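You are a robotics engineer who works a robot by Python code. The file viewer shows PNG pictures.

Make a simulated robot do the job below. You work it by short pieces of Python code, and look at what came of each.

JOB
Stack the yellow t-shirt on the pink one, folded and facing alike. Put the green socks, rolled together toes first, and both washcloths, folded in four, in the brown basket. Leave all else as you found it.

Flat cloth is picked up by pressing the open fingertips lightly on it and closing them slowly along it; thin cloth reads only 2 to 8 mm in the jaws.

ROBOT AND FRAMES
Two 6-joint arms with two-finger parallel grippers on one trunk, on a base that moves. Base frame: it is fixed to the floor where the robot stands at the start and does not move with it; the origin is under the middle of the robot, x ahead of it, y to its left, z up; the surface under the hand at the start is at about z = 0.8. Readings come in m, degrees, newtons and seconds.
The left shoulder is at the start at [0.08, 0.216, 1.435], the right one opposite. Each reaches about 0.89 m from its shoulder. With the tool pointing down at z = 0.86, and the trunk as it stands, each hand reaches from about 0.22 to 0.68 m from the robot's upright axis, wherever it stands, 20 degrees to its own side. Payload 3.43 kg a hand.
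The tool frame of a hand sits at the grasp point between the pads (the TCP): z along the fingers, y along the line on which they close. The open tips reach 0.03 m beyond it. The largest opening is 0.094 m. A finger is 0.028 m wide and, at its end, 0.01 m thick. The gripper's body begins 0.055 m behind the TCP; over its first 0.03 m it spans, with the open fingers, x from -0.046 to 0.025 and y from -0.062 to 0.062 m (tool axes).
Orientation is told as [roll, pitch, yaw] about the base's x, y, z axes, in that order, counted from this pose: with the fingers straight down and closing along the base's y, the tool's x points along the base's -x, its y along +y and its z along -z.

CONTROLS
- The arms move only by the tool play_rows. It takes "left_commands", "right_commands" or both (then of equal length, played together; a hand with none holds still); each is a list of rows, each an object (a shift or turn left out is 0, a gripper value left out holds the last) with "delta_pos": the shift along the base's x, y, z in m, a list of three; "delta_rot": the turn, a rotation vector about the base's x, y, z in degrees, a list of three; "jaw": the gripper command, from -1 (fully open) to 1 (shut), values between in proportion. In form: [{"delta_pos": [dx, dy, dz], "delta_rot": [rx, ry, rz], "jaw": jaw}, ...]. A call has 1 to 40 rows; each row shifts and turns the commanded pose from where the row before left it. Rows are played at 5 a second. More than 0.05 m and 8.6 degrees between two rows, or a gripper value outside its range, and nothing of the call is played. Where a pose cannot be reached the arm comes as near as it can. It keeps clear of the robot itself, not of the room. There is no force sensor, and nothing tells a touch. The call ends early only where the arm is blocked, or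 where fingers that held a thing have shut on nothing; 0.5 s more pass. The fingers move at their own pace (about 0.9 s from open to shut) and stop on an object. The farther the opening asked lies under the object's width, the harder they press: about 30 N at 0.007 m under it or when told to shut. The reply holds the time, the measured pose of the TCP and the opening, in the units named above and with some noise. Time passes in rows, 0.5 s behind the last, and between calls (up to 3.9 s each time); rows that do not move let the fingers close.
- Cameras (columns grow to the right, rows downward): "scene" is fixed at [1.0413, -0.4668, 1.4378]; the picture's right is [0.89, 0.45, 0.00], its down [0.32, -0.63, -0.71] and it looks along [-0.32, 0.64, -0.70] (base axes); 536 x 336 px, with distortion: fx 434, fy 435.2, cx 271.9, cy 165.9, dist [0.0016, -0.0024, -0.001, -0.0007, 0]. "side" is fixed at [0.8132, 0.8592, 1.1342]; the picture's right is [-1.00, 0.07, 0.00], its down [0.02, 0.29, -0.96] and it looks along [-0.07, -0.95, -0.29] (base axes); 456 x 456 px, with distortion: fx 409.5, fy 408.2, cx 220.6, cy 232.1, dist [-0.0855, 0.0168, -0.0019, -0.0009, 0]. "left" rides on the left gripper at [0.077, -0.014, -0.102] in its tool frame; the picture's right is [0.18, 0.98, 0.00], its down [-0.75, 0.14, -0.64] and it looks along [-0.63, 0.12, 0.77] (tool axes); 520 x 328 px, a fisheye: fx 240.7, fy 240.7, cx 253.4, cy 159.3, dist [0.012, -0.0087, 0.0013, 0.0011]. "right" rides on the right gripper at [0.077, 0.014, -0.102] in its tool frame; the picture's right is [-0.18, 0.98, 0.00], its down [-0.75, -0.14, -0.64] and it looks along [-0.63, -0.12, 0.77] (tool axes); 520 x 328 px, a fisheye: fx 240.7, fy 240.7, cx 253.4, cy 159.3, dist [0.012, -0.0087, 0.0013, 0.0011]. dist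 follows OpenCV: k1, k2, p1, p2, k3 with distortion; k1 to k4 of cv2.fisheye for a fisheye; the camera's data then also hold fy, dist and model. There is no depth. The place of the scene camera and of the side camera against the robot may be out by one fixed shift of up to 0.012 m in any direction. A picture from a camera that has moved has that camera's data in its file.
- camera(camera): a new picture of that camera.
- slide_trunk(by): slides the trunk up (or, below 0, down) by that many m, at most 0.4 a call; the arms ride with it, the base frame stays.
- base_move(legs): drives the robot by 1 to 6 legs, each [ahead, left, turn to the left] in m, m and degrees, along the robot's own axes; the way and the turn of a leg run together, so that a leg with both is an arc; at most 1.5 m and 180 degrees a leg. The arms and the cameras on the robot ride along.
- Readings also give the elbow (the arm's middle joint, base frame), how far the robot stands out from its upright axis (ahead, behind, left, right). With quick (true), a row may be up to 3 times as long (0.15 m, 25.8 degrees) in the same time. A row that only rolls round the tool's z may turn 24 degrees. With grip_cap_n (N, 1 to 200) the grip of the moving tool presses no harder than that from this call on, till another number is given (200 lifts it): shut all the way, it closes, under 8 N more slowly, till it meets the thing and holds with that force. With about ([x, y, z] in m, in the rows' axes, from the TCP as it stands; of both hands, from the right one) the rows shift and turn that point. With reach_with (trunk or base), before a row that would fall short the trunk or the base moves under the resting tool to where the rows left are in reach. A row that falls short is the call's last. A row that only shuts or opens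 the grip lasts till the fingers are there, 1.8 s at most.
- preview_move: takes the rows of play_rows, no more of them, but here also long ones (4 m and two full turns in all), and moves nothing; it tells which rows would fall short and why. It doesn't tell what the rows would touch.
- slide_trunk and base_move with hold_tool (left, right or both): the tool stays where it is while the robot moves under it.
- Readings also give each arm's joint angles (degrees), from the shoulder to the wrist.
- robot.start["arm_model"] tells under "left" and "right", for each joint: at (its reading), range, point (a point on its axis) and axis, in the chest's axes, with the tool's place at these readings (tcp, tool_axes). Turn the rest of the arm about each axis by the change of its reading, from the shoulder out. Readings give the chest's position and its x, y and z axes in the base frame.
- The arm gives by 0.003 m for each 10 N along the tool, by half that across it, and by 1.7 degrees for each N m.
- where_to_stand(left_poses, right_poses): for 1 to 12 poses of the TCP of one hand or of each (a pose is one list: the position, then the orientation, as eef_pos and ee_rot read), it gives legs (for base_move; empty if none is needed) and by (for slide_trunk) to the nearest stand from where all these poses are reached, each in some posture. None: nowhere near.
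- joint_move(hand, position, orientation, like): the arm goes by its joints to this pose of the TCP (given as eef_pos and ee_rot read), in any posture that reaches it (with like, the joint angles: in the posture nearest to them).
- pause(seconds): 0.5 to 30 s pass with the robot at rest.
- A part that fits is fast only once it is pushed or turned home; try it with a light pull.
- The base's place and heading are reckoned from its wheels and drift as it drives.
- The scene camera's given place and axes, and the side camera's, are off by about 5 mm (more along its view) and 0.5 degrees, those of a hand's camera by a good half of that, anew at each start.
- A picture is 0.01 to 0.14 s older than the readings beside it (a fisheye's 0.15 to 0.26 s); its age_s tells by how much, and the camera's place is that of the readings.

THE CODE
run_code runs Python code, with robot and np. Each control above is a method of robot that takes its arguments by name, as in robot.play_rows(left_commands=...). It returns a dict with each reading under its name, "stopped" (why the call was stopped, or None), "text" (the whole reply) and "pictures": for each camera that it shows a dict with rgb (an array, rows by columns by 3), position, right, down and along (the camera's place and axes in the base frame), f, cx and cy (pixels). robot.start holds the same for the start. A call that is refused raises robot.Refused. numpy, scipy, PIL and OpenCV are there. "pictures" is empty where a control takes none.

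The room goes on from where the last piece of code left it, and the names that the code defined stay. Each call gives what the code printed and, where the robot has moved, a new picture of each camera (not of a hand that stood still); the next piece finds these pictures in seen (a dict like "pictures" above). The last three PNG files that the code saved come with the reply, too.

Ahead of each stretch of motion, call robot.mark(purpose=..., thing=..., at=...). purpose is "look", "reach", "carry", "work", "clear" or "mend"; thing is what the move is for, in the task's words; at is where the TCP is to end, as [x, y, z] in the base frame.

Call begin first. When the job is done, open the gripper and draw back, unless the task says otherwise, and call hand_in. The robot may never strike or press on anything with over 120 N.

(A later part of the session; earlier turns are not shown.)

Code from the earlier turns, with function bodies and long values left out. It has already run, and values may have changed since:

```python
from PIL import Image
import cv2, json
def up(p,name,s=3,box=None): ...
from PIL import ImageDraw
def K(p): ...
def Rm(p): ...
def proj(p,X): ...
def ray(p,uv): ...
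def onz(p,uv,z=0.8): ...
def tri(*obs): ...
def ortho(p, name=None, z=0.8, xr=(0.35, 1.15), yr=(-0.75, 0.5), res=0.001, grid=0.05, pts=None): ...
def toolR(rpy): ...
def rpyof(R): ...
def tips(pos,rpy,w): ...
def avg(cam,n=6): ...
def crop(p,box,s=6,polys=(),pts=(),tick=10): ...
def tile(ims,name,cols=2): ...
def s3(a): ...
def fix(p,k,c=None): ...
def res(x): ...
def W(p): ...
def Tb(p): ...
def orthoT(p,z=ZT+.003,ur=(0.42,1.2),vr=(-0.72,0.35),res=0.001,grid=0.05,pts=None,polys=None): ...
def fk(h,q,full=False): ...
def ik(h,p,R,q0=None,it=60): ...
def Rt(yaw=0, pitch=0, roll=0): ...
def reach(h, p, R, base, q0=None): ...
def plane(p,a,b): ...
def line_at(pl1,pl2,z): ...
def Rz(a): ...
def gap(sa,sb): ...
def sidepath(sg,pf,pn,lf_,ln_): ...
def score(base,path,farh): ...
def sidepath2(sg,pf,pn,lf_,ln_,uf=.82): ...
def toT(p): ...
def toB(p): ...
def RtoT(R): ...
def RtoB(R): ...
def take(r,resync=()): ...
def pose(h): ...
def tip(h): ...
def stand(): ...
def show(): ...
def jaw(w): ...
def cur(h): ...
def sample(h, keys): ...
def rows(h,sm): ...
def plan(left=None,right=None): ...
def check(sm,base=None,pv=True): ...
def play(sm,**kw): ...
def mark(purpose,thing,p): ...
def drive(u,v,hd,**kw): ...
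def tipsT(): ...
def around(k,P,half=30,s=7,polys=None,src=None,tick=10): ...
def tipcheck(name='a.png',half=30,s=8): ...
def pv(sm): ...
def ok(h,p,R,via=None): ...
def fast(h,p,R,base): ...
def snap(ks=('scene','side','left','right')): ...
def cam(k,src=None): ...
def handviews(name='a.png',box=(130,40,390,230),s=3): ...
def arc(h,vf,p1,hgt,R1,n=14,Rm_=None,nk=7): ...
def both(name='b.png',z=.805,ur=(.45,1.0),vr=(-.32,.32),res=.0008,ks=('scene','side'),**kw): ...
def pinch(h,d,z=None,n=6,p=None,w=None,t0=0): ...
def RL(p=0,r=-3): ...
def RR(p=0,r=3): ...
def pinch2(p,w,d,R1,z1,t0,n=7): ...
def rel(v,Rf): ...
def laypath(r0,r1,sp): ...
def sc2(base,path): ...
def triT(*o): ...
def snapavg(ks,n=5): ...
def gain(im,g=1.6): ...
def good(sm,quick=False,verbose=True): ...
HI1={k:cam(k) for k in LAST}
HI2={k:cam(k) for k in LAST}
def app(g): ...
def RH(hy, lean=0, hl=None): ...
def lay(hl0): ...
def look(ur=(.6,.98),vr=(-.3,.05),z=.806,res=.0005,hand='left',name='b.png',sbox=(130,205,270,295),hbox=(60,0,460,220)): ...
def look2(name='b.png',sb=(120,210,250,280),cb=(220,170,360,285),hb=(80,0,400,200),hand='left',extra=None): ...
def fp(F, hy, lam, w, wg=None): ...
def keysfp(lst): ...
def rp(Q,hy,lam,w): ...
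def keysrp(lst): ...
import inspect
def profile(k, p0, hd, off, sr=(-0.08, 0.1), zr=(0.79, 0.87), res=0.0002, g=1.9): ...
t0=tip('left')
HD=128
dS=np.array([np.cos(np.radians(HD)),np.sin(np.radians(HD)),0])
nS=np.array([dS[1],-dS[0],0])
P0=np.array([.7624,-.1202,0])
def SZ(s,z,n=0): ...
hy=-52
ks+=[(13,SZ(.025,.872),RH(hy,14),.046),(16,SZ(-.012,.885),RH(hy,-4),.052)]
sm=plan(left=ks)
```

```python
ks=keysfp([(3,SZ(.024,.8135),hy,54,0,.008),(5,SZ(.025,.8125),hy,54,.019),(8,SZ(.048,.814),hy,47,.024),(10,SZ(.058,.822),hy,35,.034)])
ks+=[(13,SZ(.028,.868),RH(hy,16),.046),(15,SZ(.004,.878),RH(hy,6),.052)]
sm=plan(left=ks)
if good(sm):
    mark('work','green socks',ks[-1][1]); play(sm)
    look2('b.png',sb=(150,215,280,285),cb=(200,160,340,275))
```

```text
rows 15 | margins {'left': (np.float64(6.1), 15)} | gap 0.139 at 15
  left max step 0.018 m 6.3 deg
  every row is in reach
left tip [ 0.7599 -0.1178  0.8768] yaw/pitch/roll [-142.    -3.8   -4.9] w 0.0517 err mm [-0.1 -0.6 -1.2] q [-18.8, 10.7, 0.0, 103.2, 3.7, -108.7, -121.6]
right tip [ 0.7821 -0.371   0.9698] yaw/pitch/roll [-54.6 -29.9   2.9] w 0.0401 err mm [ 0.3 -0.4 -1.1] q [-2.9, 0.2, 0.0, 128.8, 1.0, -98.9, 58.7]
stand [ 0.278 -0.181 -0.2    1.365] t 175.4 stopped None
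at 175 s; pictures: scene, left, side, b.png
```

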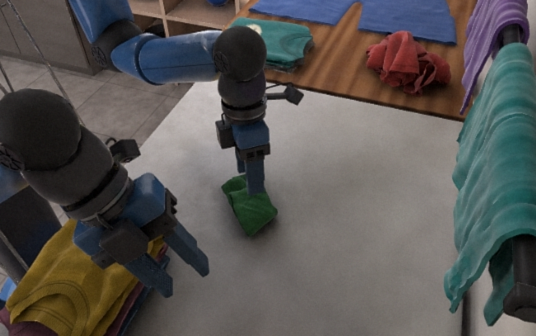

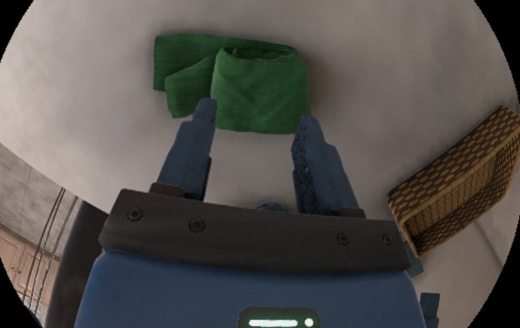

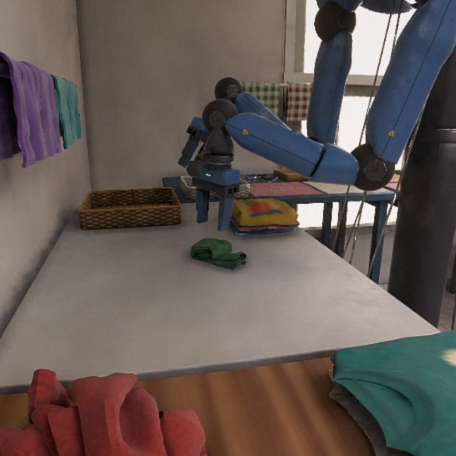

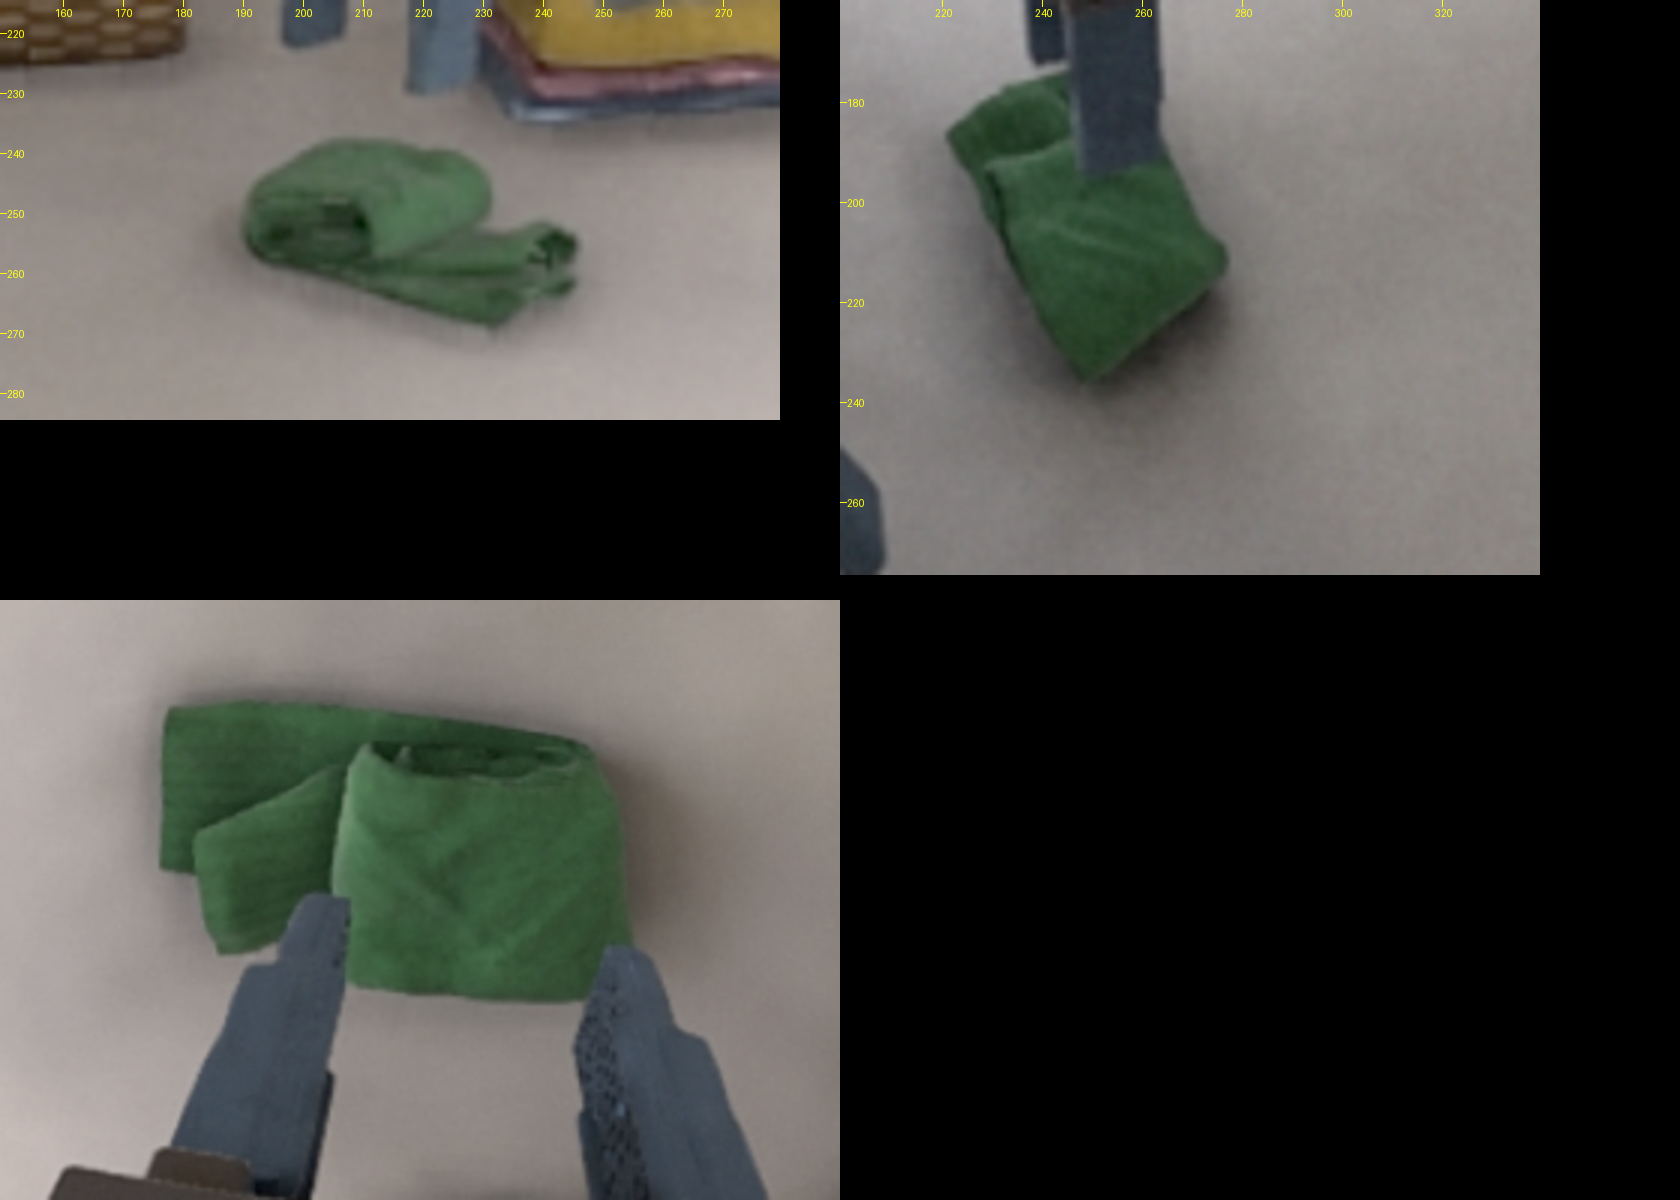

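```python
snapavg(('left','side','scene'),8)
def topS(k,z,sr=(-.07,.12),nr=(-.07,.07),res=.00022,g=1.5):
    p=cam(k); ss=np.arange(sr[0],sr[1],res); ns=np.arange(nr[0],nr[1],res); S,N=np.meshgrid(ss,ns)
    P=P0+S[...,None]*dS+N[...,None]*nS+np.array([0,0,z]); uv=proj(p,W(P)).astype(np.float32)
    I=gain(Image.fromarray(cv2.remap(p['rgb'],uv[...,0],uv[...,1],cv2.INTER_CUBIC)),g); D=ImageDraw.Draw(I,'RGBA')
    for s in np.arange(np.ceil(sr[0]*100)/100,sr[1],.01):
        c=(s-sr[0])/res; D.line([(c,0),(c,I.height)],fill=(255,255,255,35)); D.text((c+2,2),'%.2f'%s,fill=(0,255,255))
    for n in np.arange(np.ceil(nr[0]*100)/100,nr[1],.01):
        r=(n-nr[0])/res; D.line([(0,r),(I.width,r)],fill=(255,255,255,35)); D.text((2,r-11),'%.2f'%n,fill=(0,255,255))
    return I
tile([topS('left',.805),topS('left',.822),profile('side',P0,128,.028),gain(crop(cam('side'),(183,230,253,275),13,tick=10),1.9)],'b.png')
```

```text
at 175 s; pictures: b.png
```

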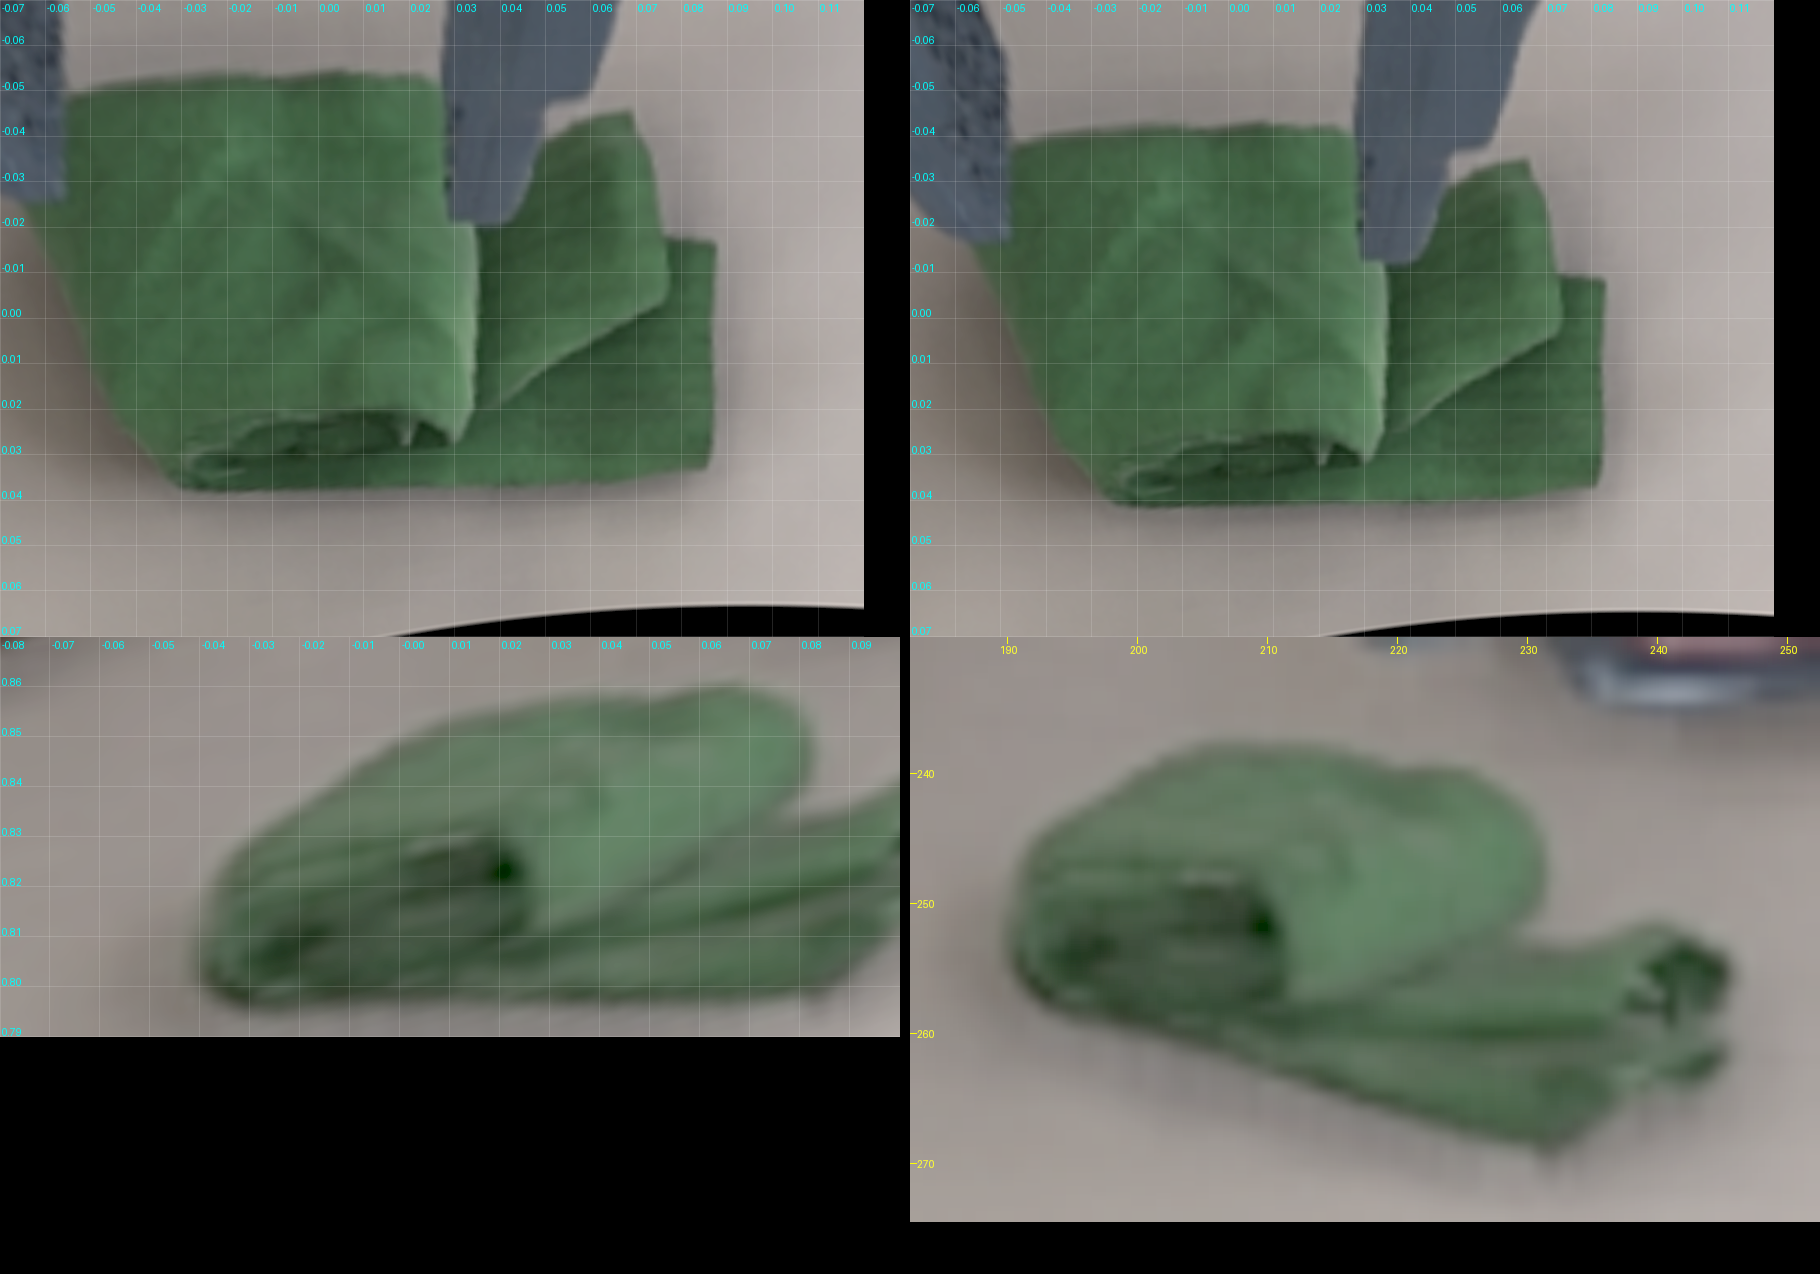

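```python
for px in [(277,211),(250,236),(229,193),(221,186)]:
    for z in (.81,.825):
        q=Tb(onz(cam('scene'),px,z))-P0; print(px,z,'s,n',round(q@dS,3),round(q@nS,3))
n0=-.004
F=SZ(-.004,.8155,n0)
ks=keysfp([(3,SZ(-.002,.852,n0),hy,-6,.053),(6,F,hy,-13,.053),(7,F,hy,-13,.053)])
N=8
for i in range(1,N+1):
    w=.053*(1-i/N); ks+=keysfp([(7+i,F,hy,-13+31*(i/N)**1.3,w,max(w,.012))])
ks+=[(7+N+2,None,None,0)]
sm=plan(left=ks); print(good(sm))
for p,R,w in sm['left']:
    q=p+max(w,.012)/2*R[:,1]-P0; print(round(q@dS,4),round(q[2],4),round(w,3),end=' | ')
```

```text
(277, 211) 0.81 s,n -0.025 0.04
(277, 211) 0.825 s,n -0.036 0.036
(250, 236) 0.81 s,n -0.062 -0.023
(250, 236) 0.825 s,n -0.073 -0.025
(229, 193) 0.81 s,n 0.046 -0.032
(229, 193) 0.825 s,n 0.032 -0.035
(221, 186) 0.81 s,n 0.068 -0.042
(221, 186) 0.825 s,n 0.054 -0.045
rows 17 | margins {'left': (np.float64(5.6), 1)} | gap 0.084 at 6
  left max step 0.024 m 4.9 deg
  every row is in reach
True
-0.0422 0.8705 0.052 | -0.0579 0.859 0.053 | -0.0647 0.8465 0.053 | -0.0652 0.8302 0.053 | -0.0655 0.8125 0.053 | -0.0654 0.8036 0.053 | -0.0654 0.8036 0.053 | -0.0594 0.8067 0.046 | -0.0533 0.81 0.04 | -0.047 0.813 0.033 | -0.0405 0.8153 0.026 | -0.0338 0.8175 0.02 | -0.027 0.8189 0.013 | -0.0254 0.8205 0.007 | -0.0249 0.8223 0.0 | -0.0249 0.8223 0.0 | -0.0249 0.8223 0.0 |
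at 175 s; pictures: scene, side
```

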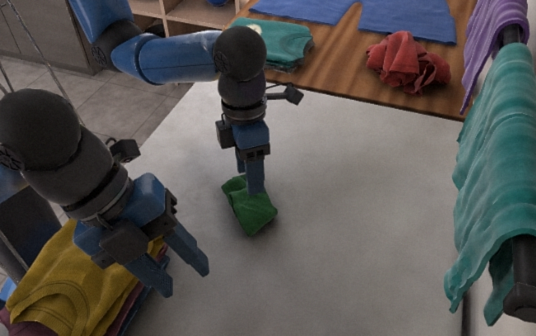

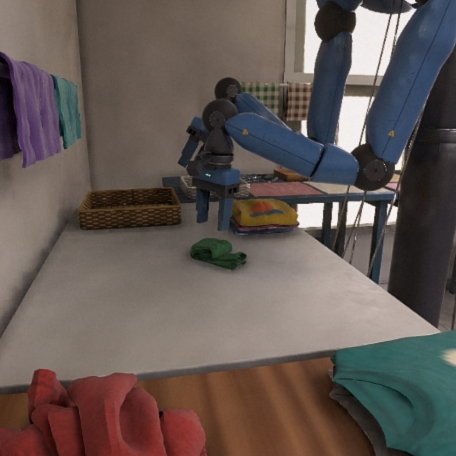

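```python
F=SZ(-.004,.8155,n0)
ks=keysfp([(3,SZ(-.003,.852,n0),hy,-6,.054),(6,F,hy,-13,.054),(7,F,hy,-13,.054)])
lams=[-13,-13,-13,-11,-7,-1,6,12]
for i in range(1,N+1):
    w=.054*(1-i/N); ks+=keysfp([(7+i,F,hy,lams[i-1],w,max(w,.012))])
ks+=keysfp([(7+N+2,F+[0,0,.002],hy,17,0,.012)])
sm=plan(left=ks)
if good(sm):
    mark('reach','green socks',ks[-1][1]); play(sm)
    look2('b.png',sb=(150,215,280,285),cb=(200,160,340,275))
```

```text
rows 17 | margins {'left': (np.float64(5.7), 1)} | gap 0.084 at 7
  left max step 0.025 m 7.0 deg
  every row is in reach
left tip [ 0.7705 -0.139   0.8218] yaw/pitch/roll [-143.   -10.3  -13.6] w 0.0082 err mm [-0.6 -1.1 -0.4] q [-17.8, 5.7, 0.0, 97.8, 9.5, -89.4, -122.7]
right tip [ 0.7815 -0.3704  0.9703] yaw/pitch/roll [-54.6 -30.    2.8] w 0.0401 err mm [-0.3  0.1 -0.6] q [-2.9, 0.2, 0.0, 128.8, 1.1, -98.9, 58.7]
stand [ 0.277 -0.18  -0.2    1.365] t 179.8 stopped None
at 180 s; pictures: scene, left, side, b.png
```

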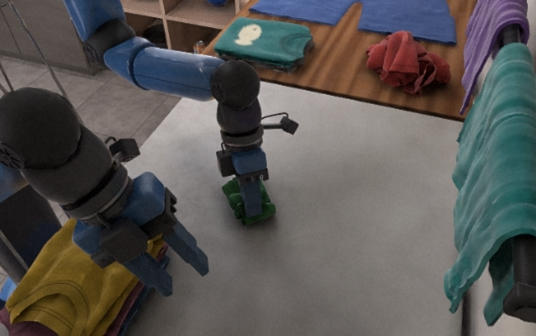

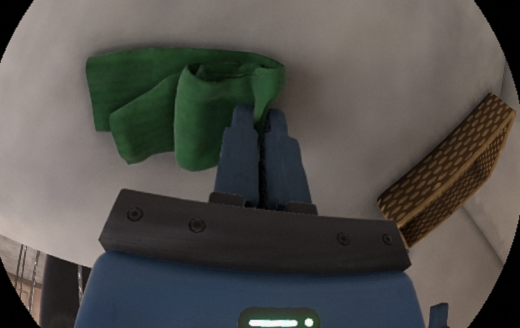

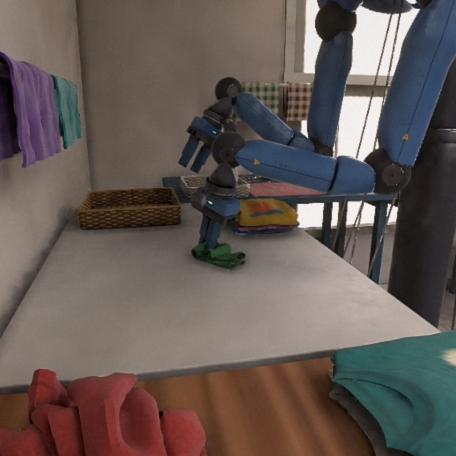

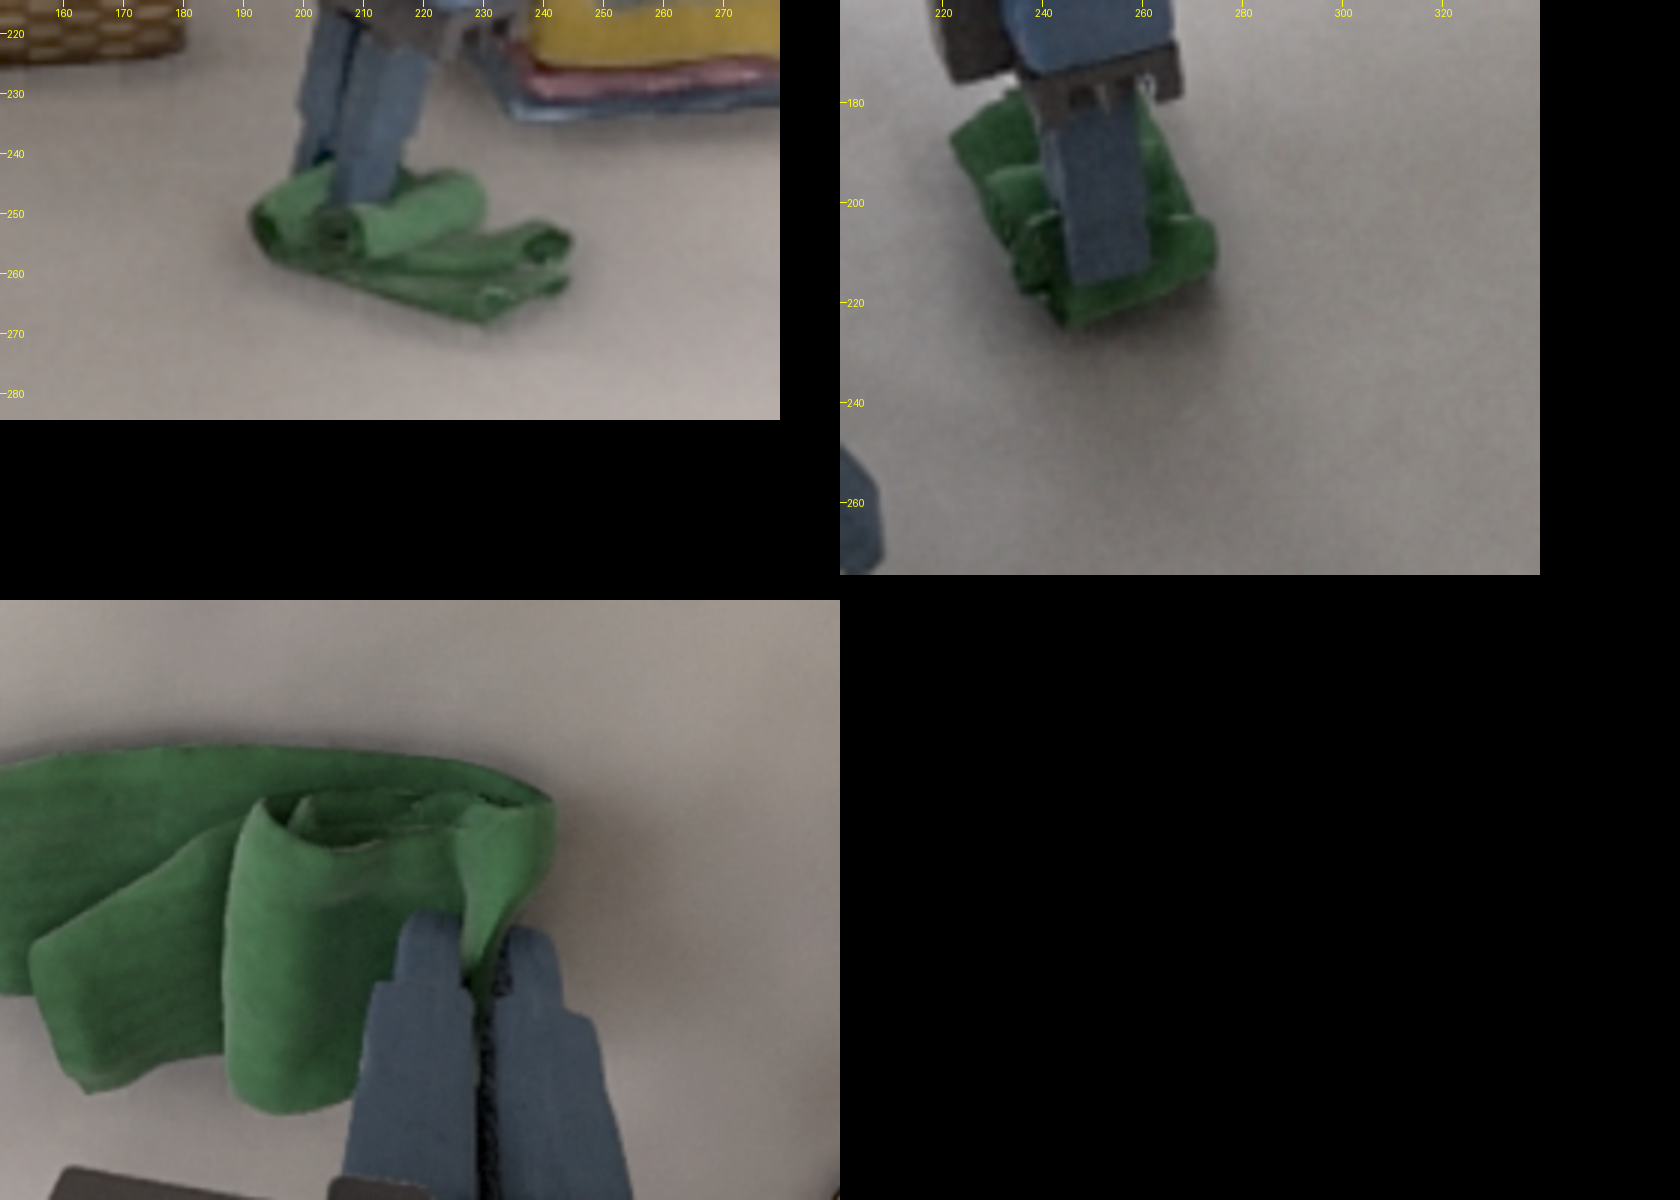

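```python
p,R=cur('left'); s0=(p-P0)@dS; print(s0,p)
ks=[]; n=14
for i in range(1,n+1):
    s=i/n; t=s*s*(3-2*s)*.5+s*.5; a=np.pi*t; k=(1-np.cos(a))/2
    ks.append((i,SZ(s0+(.080-s0)*k,p[2]+(.828-p[2])*k+.038*np.sin(a),n0),RH(hy,17+(52-17)*min(1,t*1.1)),None))
sm=plan(left=ks)
if good(sm):
    mark('work','green socks',ks[-1][1]); play(sm)
    look2('b.png',sb=(170,215,300,285),cb=(180,140,320,255))
```

```text
-0.019300876095408516 [ 0.77113076 -0.13787194  0.82217795]
rows 14 | margins {'left': (np.float64(26.2), 1)} | gap 0.154 at 1
  left max step 0.015 m 3.4 deg
  every row is in reach
left tip [ 0.7098 -0.0609  0.8271] yaw/pitch/roll [-154.1  -29.   -45.5] w 0.0078 err mm [-0.1 -1.2 -1. ] q [12.0, -17.5, 0.0, 107.4, 49.3, -69.7, -163.0]
right tip [ 0.7816 -0.3704  0.9703] yaw/pitch/roll [-54.6 -30.    2.8] w 0.0401 err mm [-0.2  0.1 -0.6] q [-2.9, 0.2, 0.0, 128.8, 1.1, -98.9, 58.7]
stand [ 0.277 -0.18  -0.2    1.365] t 183.7 stopped None
at 184 s; pictures: scene, left, side, b.png
```

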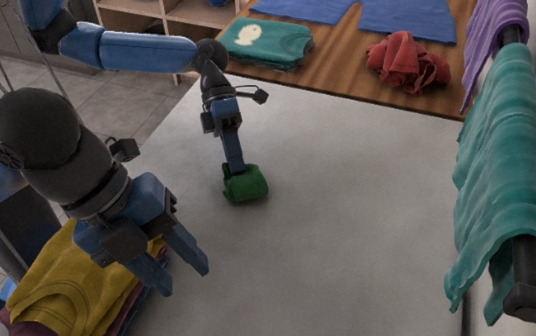

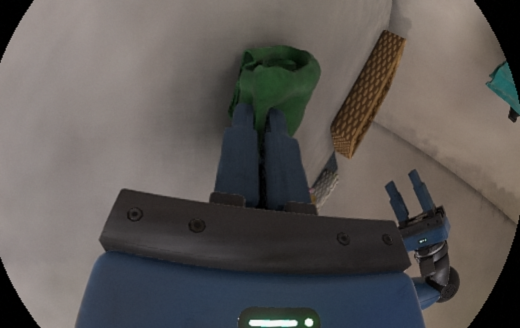

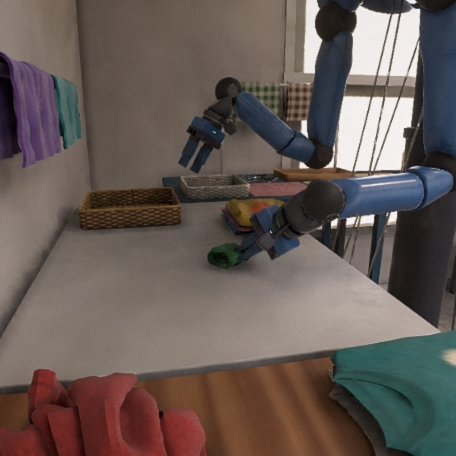

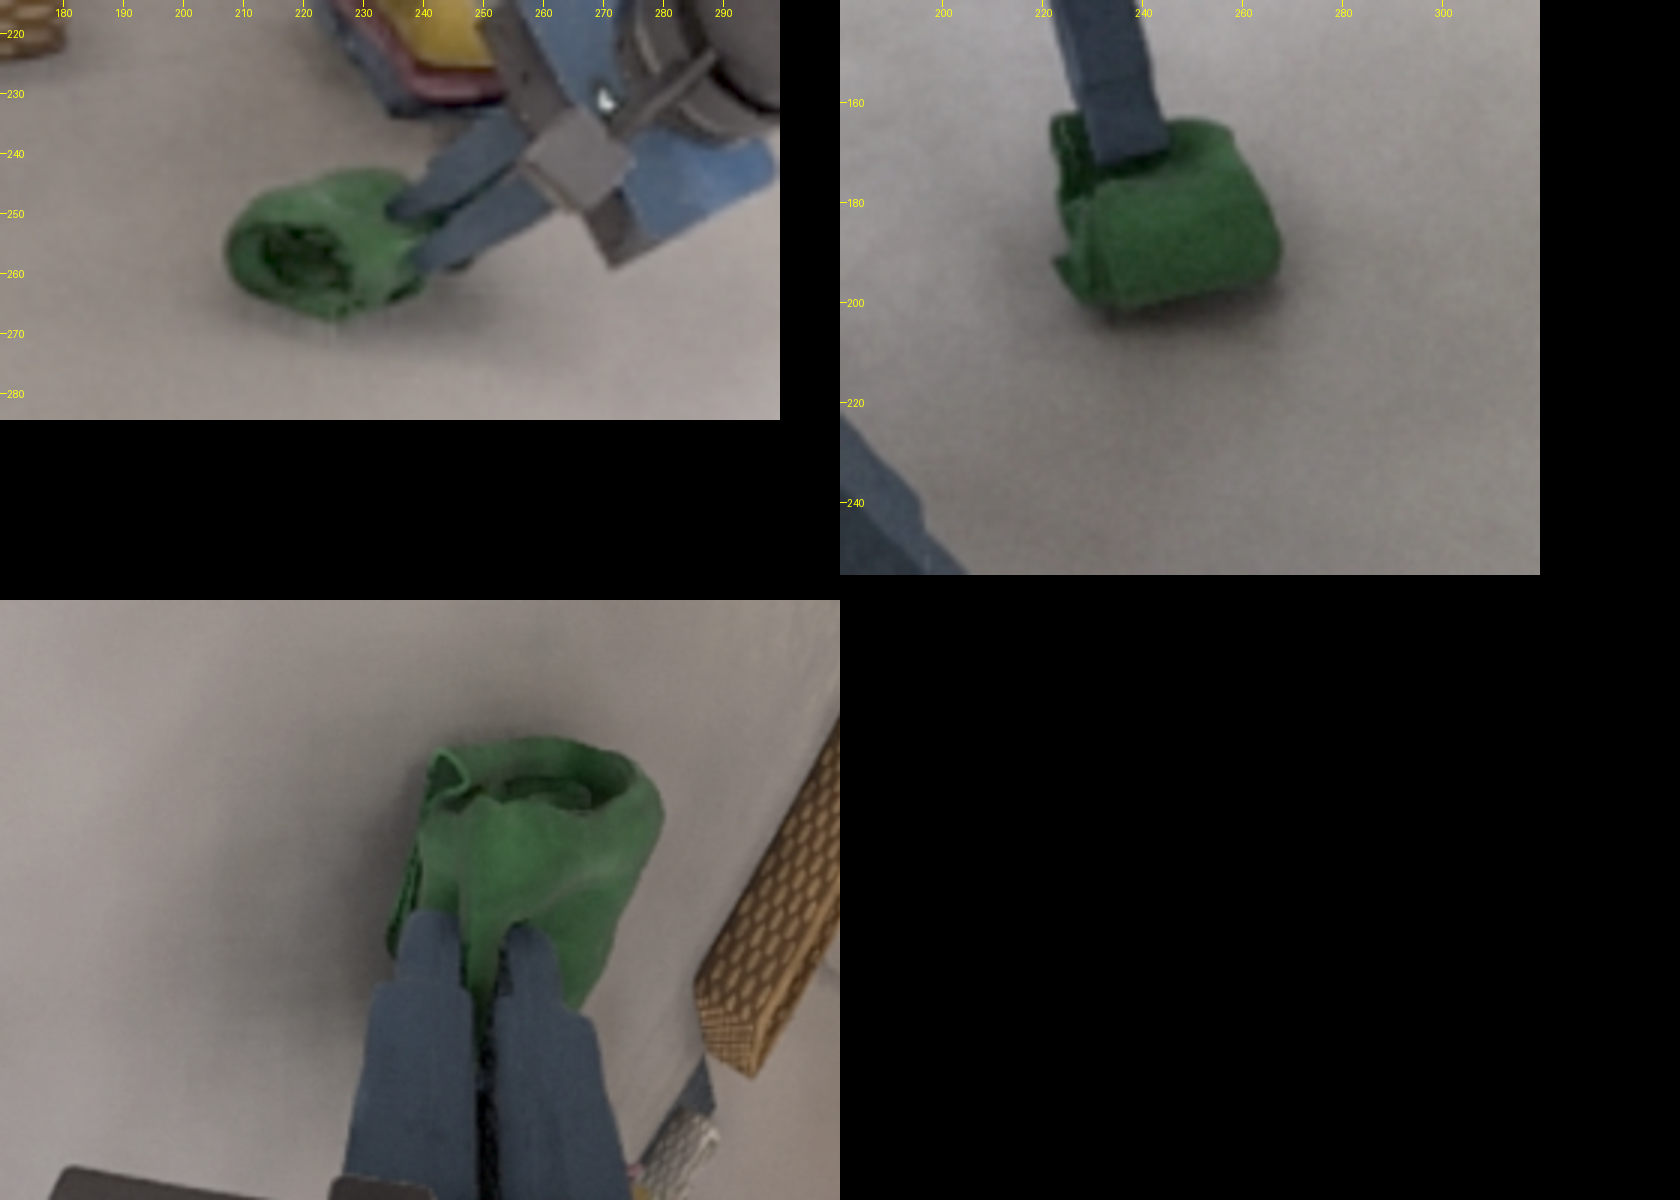

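```python
snapavg(('side','scene','left','right'),6)
tile([gain(crop(cam('side'),(0,40,100,180),7,tick=10),1.5),gain(crop(cam('scene'),(430,0,536,130),7,tick=10),1.5),gain(crop(cam('scene'),(430,200,536,336),7,tick=10),1.6)],'b.png',3)
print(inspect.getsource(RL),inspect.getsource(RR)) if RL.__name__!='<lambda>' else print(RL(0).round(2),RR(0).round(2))
for k in ('side','scene'): print(k,Tb(cam(k)['position']))
```

```text
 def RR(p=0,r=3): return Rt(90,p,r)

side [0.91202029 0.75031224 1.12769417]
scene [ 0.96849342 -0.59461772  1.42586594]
at 185 s; pictures: none, as the robot has not moved
```

View /workdir/runs/start0/b.png

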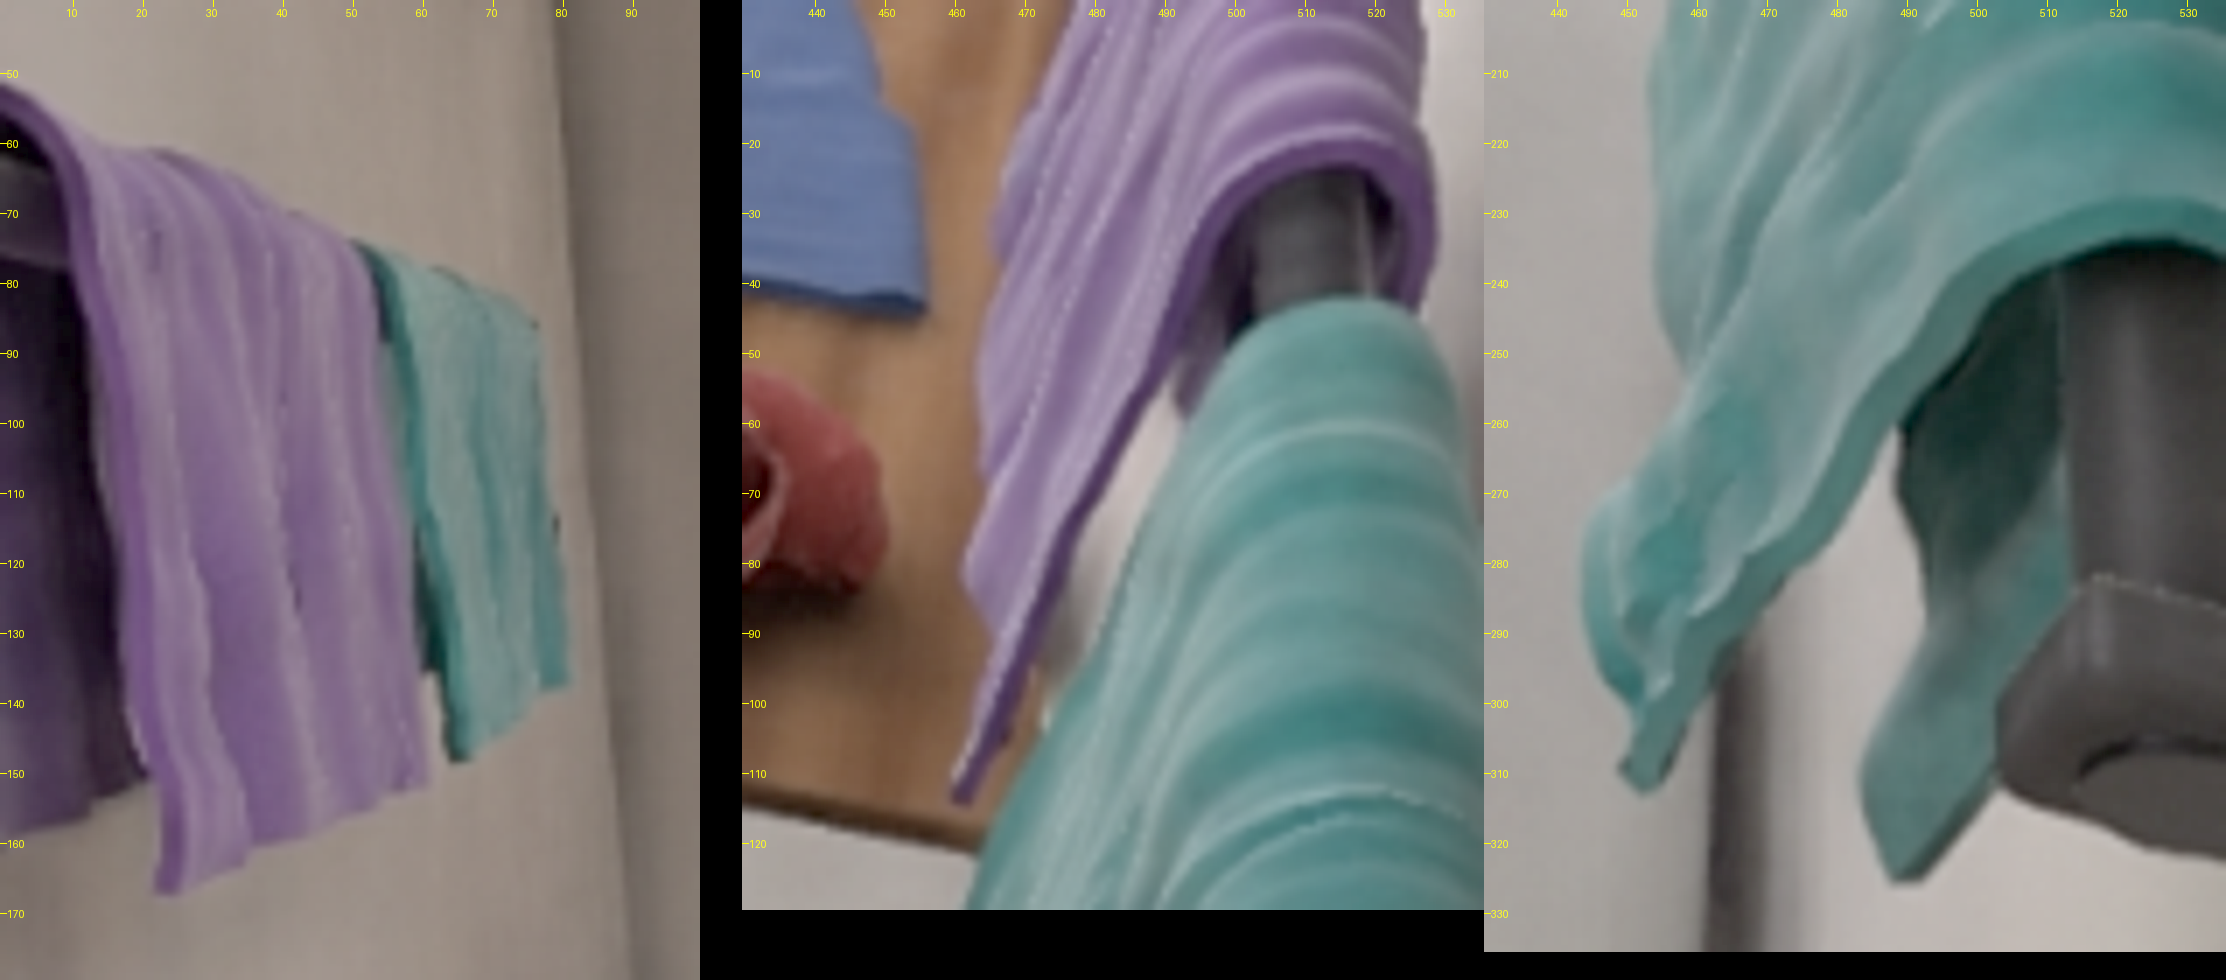

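```python
print(triT((cam('scene'),(460.5,113.5)),(cam('side'),(60.5,151.5))),triT((cam('scene'),(460.5,113.5)),(cam('side'),(60.5,151.5)),(HI1['right'],(405,170)),(HI2['right'],(493,97))))
print(triT((cam('scene'),(515,20)),(HI1['right'],(440,257))))
print(triT((cam('side'),(23,167)),(HI2['left'],(416,185))))
for P in [(.92,.19,1.18),(.95,.19,1.25),(1.07,.19,1.19),(1.07,.19,1.35),(.9,.19,1.35),(.9,.19,.95),(.78,.19,.81)]:
    print(P,[(p,round(fast('left',np.array(P)-.03*RL(p)[:,2],RL(p),stand())[0],1),round(fast('right',np.array(P)-[0,.22,0]-.03*RR(p)[:,2],RR(p),stand())[0],1)) for p in(-20,-35,-50,-65,-80)])
```

```text
(array([ 1.056, -0.054,  1.052]), [0.0002, 0.0002]) (array([ 1.057, -0.058,  1.053]), [0.0022, 0.0008, 0.0006, 0.0012])
(array([ 1.073, -0.065,  1.197]), [0.0002, 0.0002])
(array([1.06 , 0.197, 1.058]), [0.0005, 0.0005])
(0.92, 0.19, 1.18) [(-20, np.float64(-11.9), np.float64(2.7)), (-35, np.float64(-1.3), np.float64(10.3)), (-50, np.float64(13.5), np.float64(13.8)), (-65, np.float64(24.5), np.float64(11.0)), (-80, np.float64(24.5), np.float64(9.3))]
(0.95, 0.19, 1.25) [(-20, np.float64(-13.4), np.float64(3.5)), (-35, np.float64(-4.6), np.float64(8.8)), (-50, np.float64(8.3), np.float64(16.0)), (-65, np.float64(25.5), np.float64(13.4)), (-80, np.float64(25.9), np.float64(11.7))]
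(1.07, 0.19, 1.19) [(-20, np.float64(14.3), np.float64(-21.8)), (-35, np.float64(19.7), np.float64(1.9)), (-50, np.float64(30.9), np.float64(20.2)), (-65, np.float64(47.0), np.float64(21.1)), (-80, np.float64(40.3), np.float64(19.8))]
(1.07, 0.19, 1.35) [(-20, np.float64(-0.7), np.float64(-35.3)), (-35, np.float64(10.3), np.float64(-9.3)), (-50, np.float64(17.8), np.float64(13.4)), (-65, np.float64(30.6), np.float64(21.1)), (-80, np.float64(48.0), np.float64(19.8))]
(0.9, 0.19, 1.35) [(-20, np.float64(-27.3), np.float64(-9.7)), (-35, np.float64(-19.5), np.float64(-4.2)), (-50, np.float64(-8.2), np.float64(5.8)), (-65, np.float64(7.1), np.float64(9.4)), (-80, np.float64(15.6), np.float64(7.5))]
(0.9, 0.19, 0.95) [(-20, np.float64(15.6), np.float64(19.4)), (-35, np.float64(29.8), np.float64(15.8)), (-50, np.float64(42.8), np.float64(12.3)), (-65, np.float64(39.7), np.float64(9.4)), (-80, np.float64(22.8), np.float64(7.5))]
(0.78, 0.19, 0.81) [(-20, np.float64(30.9), np.float64(10.9)), (-35, np.float64(46.2), np.float64(5.9)), (-50, np.float64(43.3), np.float64(1.1)), (-65, np.float64(31.4), np.float64(-2.8)), (-80, np.float64(32.0), np.float64(-5.3))]
at 185 s; pictures: none, as the robot has not moved
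```

```python
ksl=keysfp([(4,SZ(.111,.811,n0),hy,51,0,.008),(6,SZ(.112,.8105,n0),hy,51,.019),(9,SZ(.135,.812,n0),hy,45,.024),(11,SZ(.146,.822,n0),hy,36,.034)])
ksl+=[(15,(.70,.06,.91),RH(-40,30),.05),(20,(.81,.15,1.04),RH(-15,42),.06),(25,(.92,.19,1.15),RL(-56),.065)]
ksr=[(10,None,None,None),(17,(.775,-.25,.95),RH(75,18,5),.065),(25,(.722,-.078,.895),RH(126,4,20),.088)]
sm=plan(left=ksl,right=ksr)
if good(sm):
    mark('work','green socks',ksl[0][1]); 
    print('ok')
```

```text
rows 25 | margins {'left': (np.float64(12.8), 18), 'right': (np.float64(4.4), 21)} | gap 0.140 at 25
  left max step 0.040 m 5.5 deg
  right max step 0.027 m 6.6 deg
  every row is in reach
ok
at 185 s; pictures: scene, side
```

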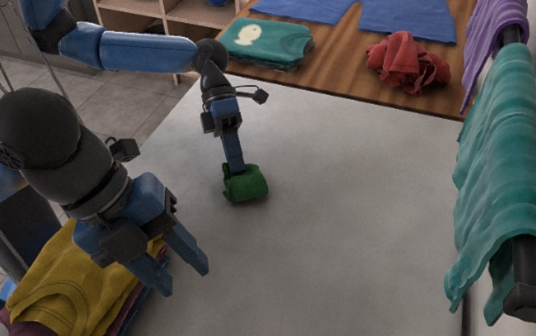

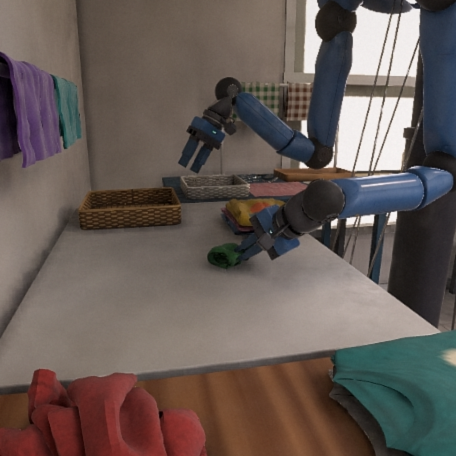

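```python
sm=plan(left=ksl[:4]+[(14,(.685,.025,.885),RH(-44,31),.046)])
if good(sm):
    mark('work','green socks',ksl[1][1]); play(sm)
    look2('b.png',sb=(170,215,300,285),cb=(180,130,320,245),hb=(160,0,480,200))
```

```text
rows 14 | margins {'left': (np.float64(20.5), 14)} | gap 0.270 at 11
  left max step 0.031 m 4.5 deg
  every row is in reach
left tip [0.6843 0.0239 0.8837] yaw/pitch/roll [-138.6  -21.6  -22.9] w 0.0456 err mm [-0.6 -0.9 -1.3] q [17.1, -15.1, 0.0, 126.1, 27.1, -94.4, -145.0]
right tip [ 0.7816 -0.3704  0.9702] yaw/pitch/roll [-54.6 -30.    2.8] w 0.0401 err mm [-0.2  0.1 -0.7] q [-2.9, 0.2, 0.0, 128.8, 1.1, -98.9, 58.7]
stand [ 0.277 -0.18  -0.2    1.365] t 188.5 stopped None
at 188 s; pictures: scene, left, side, b.png
```

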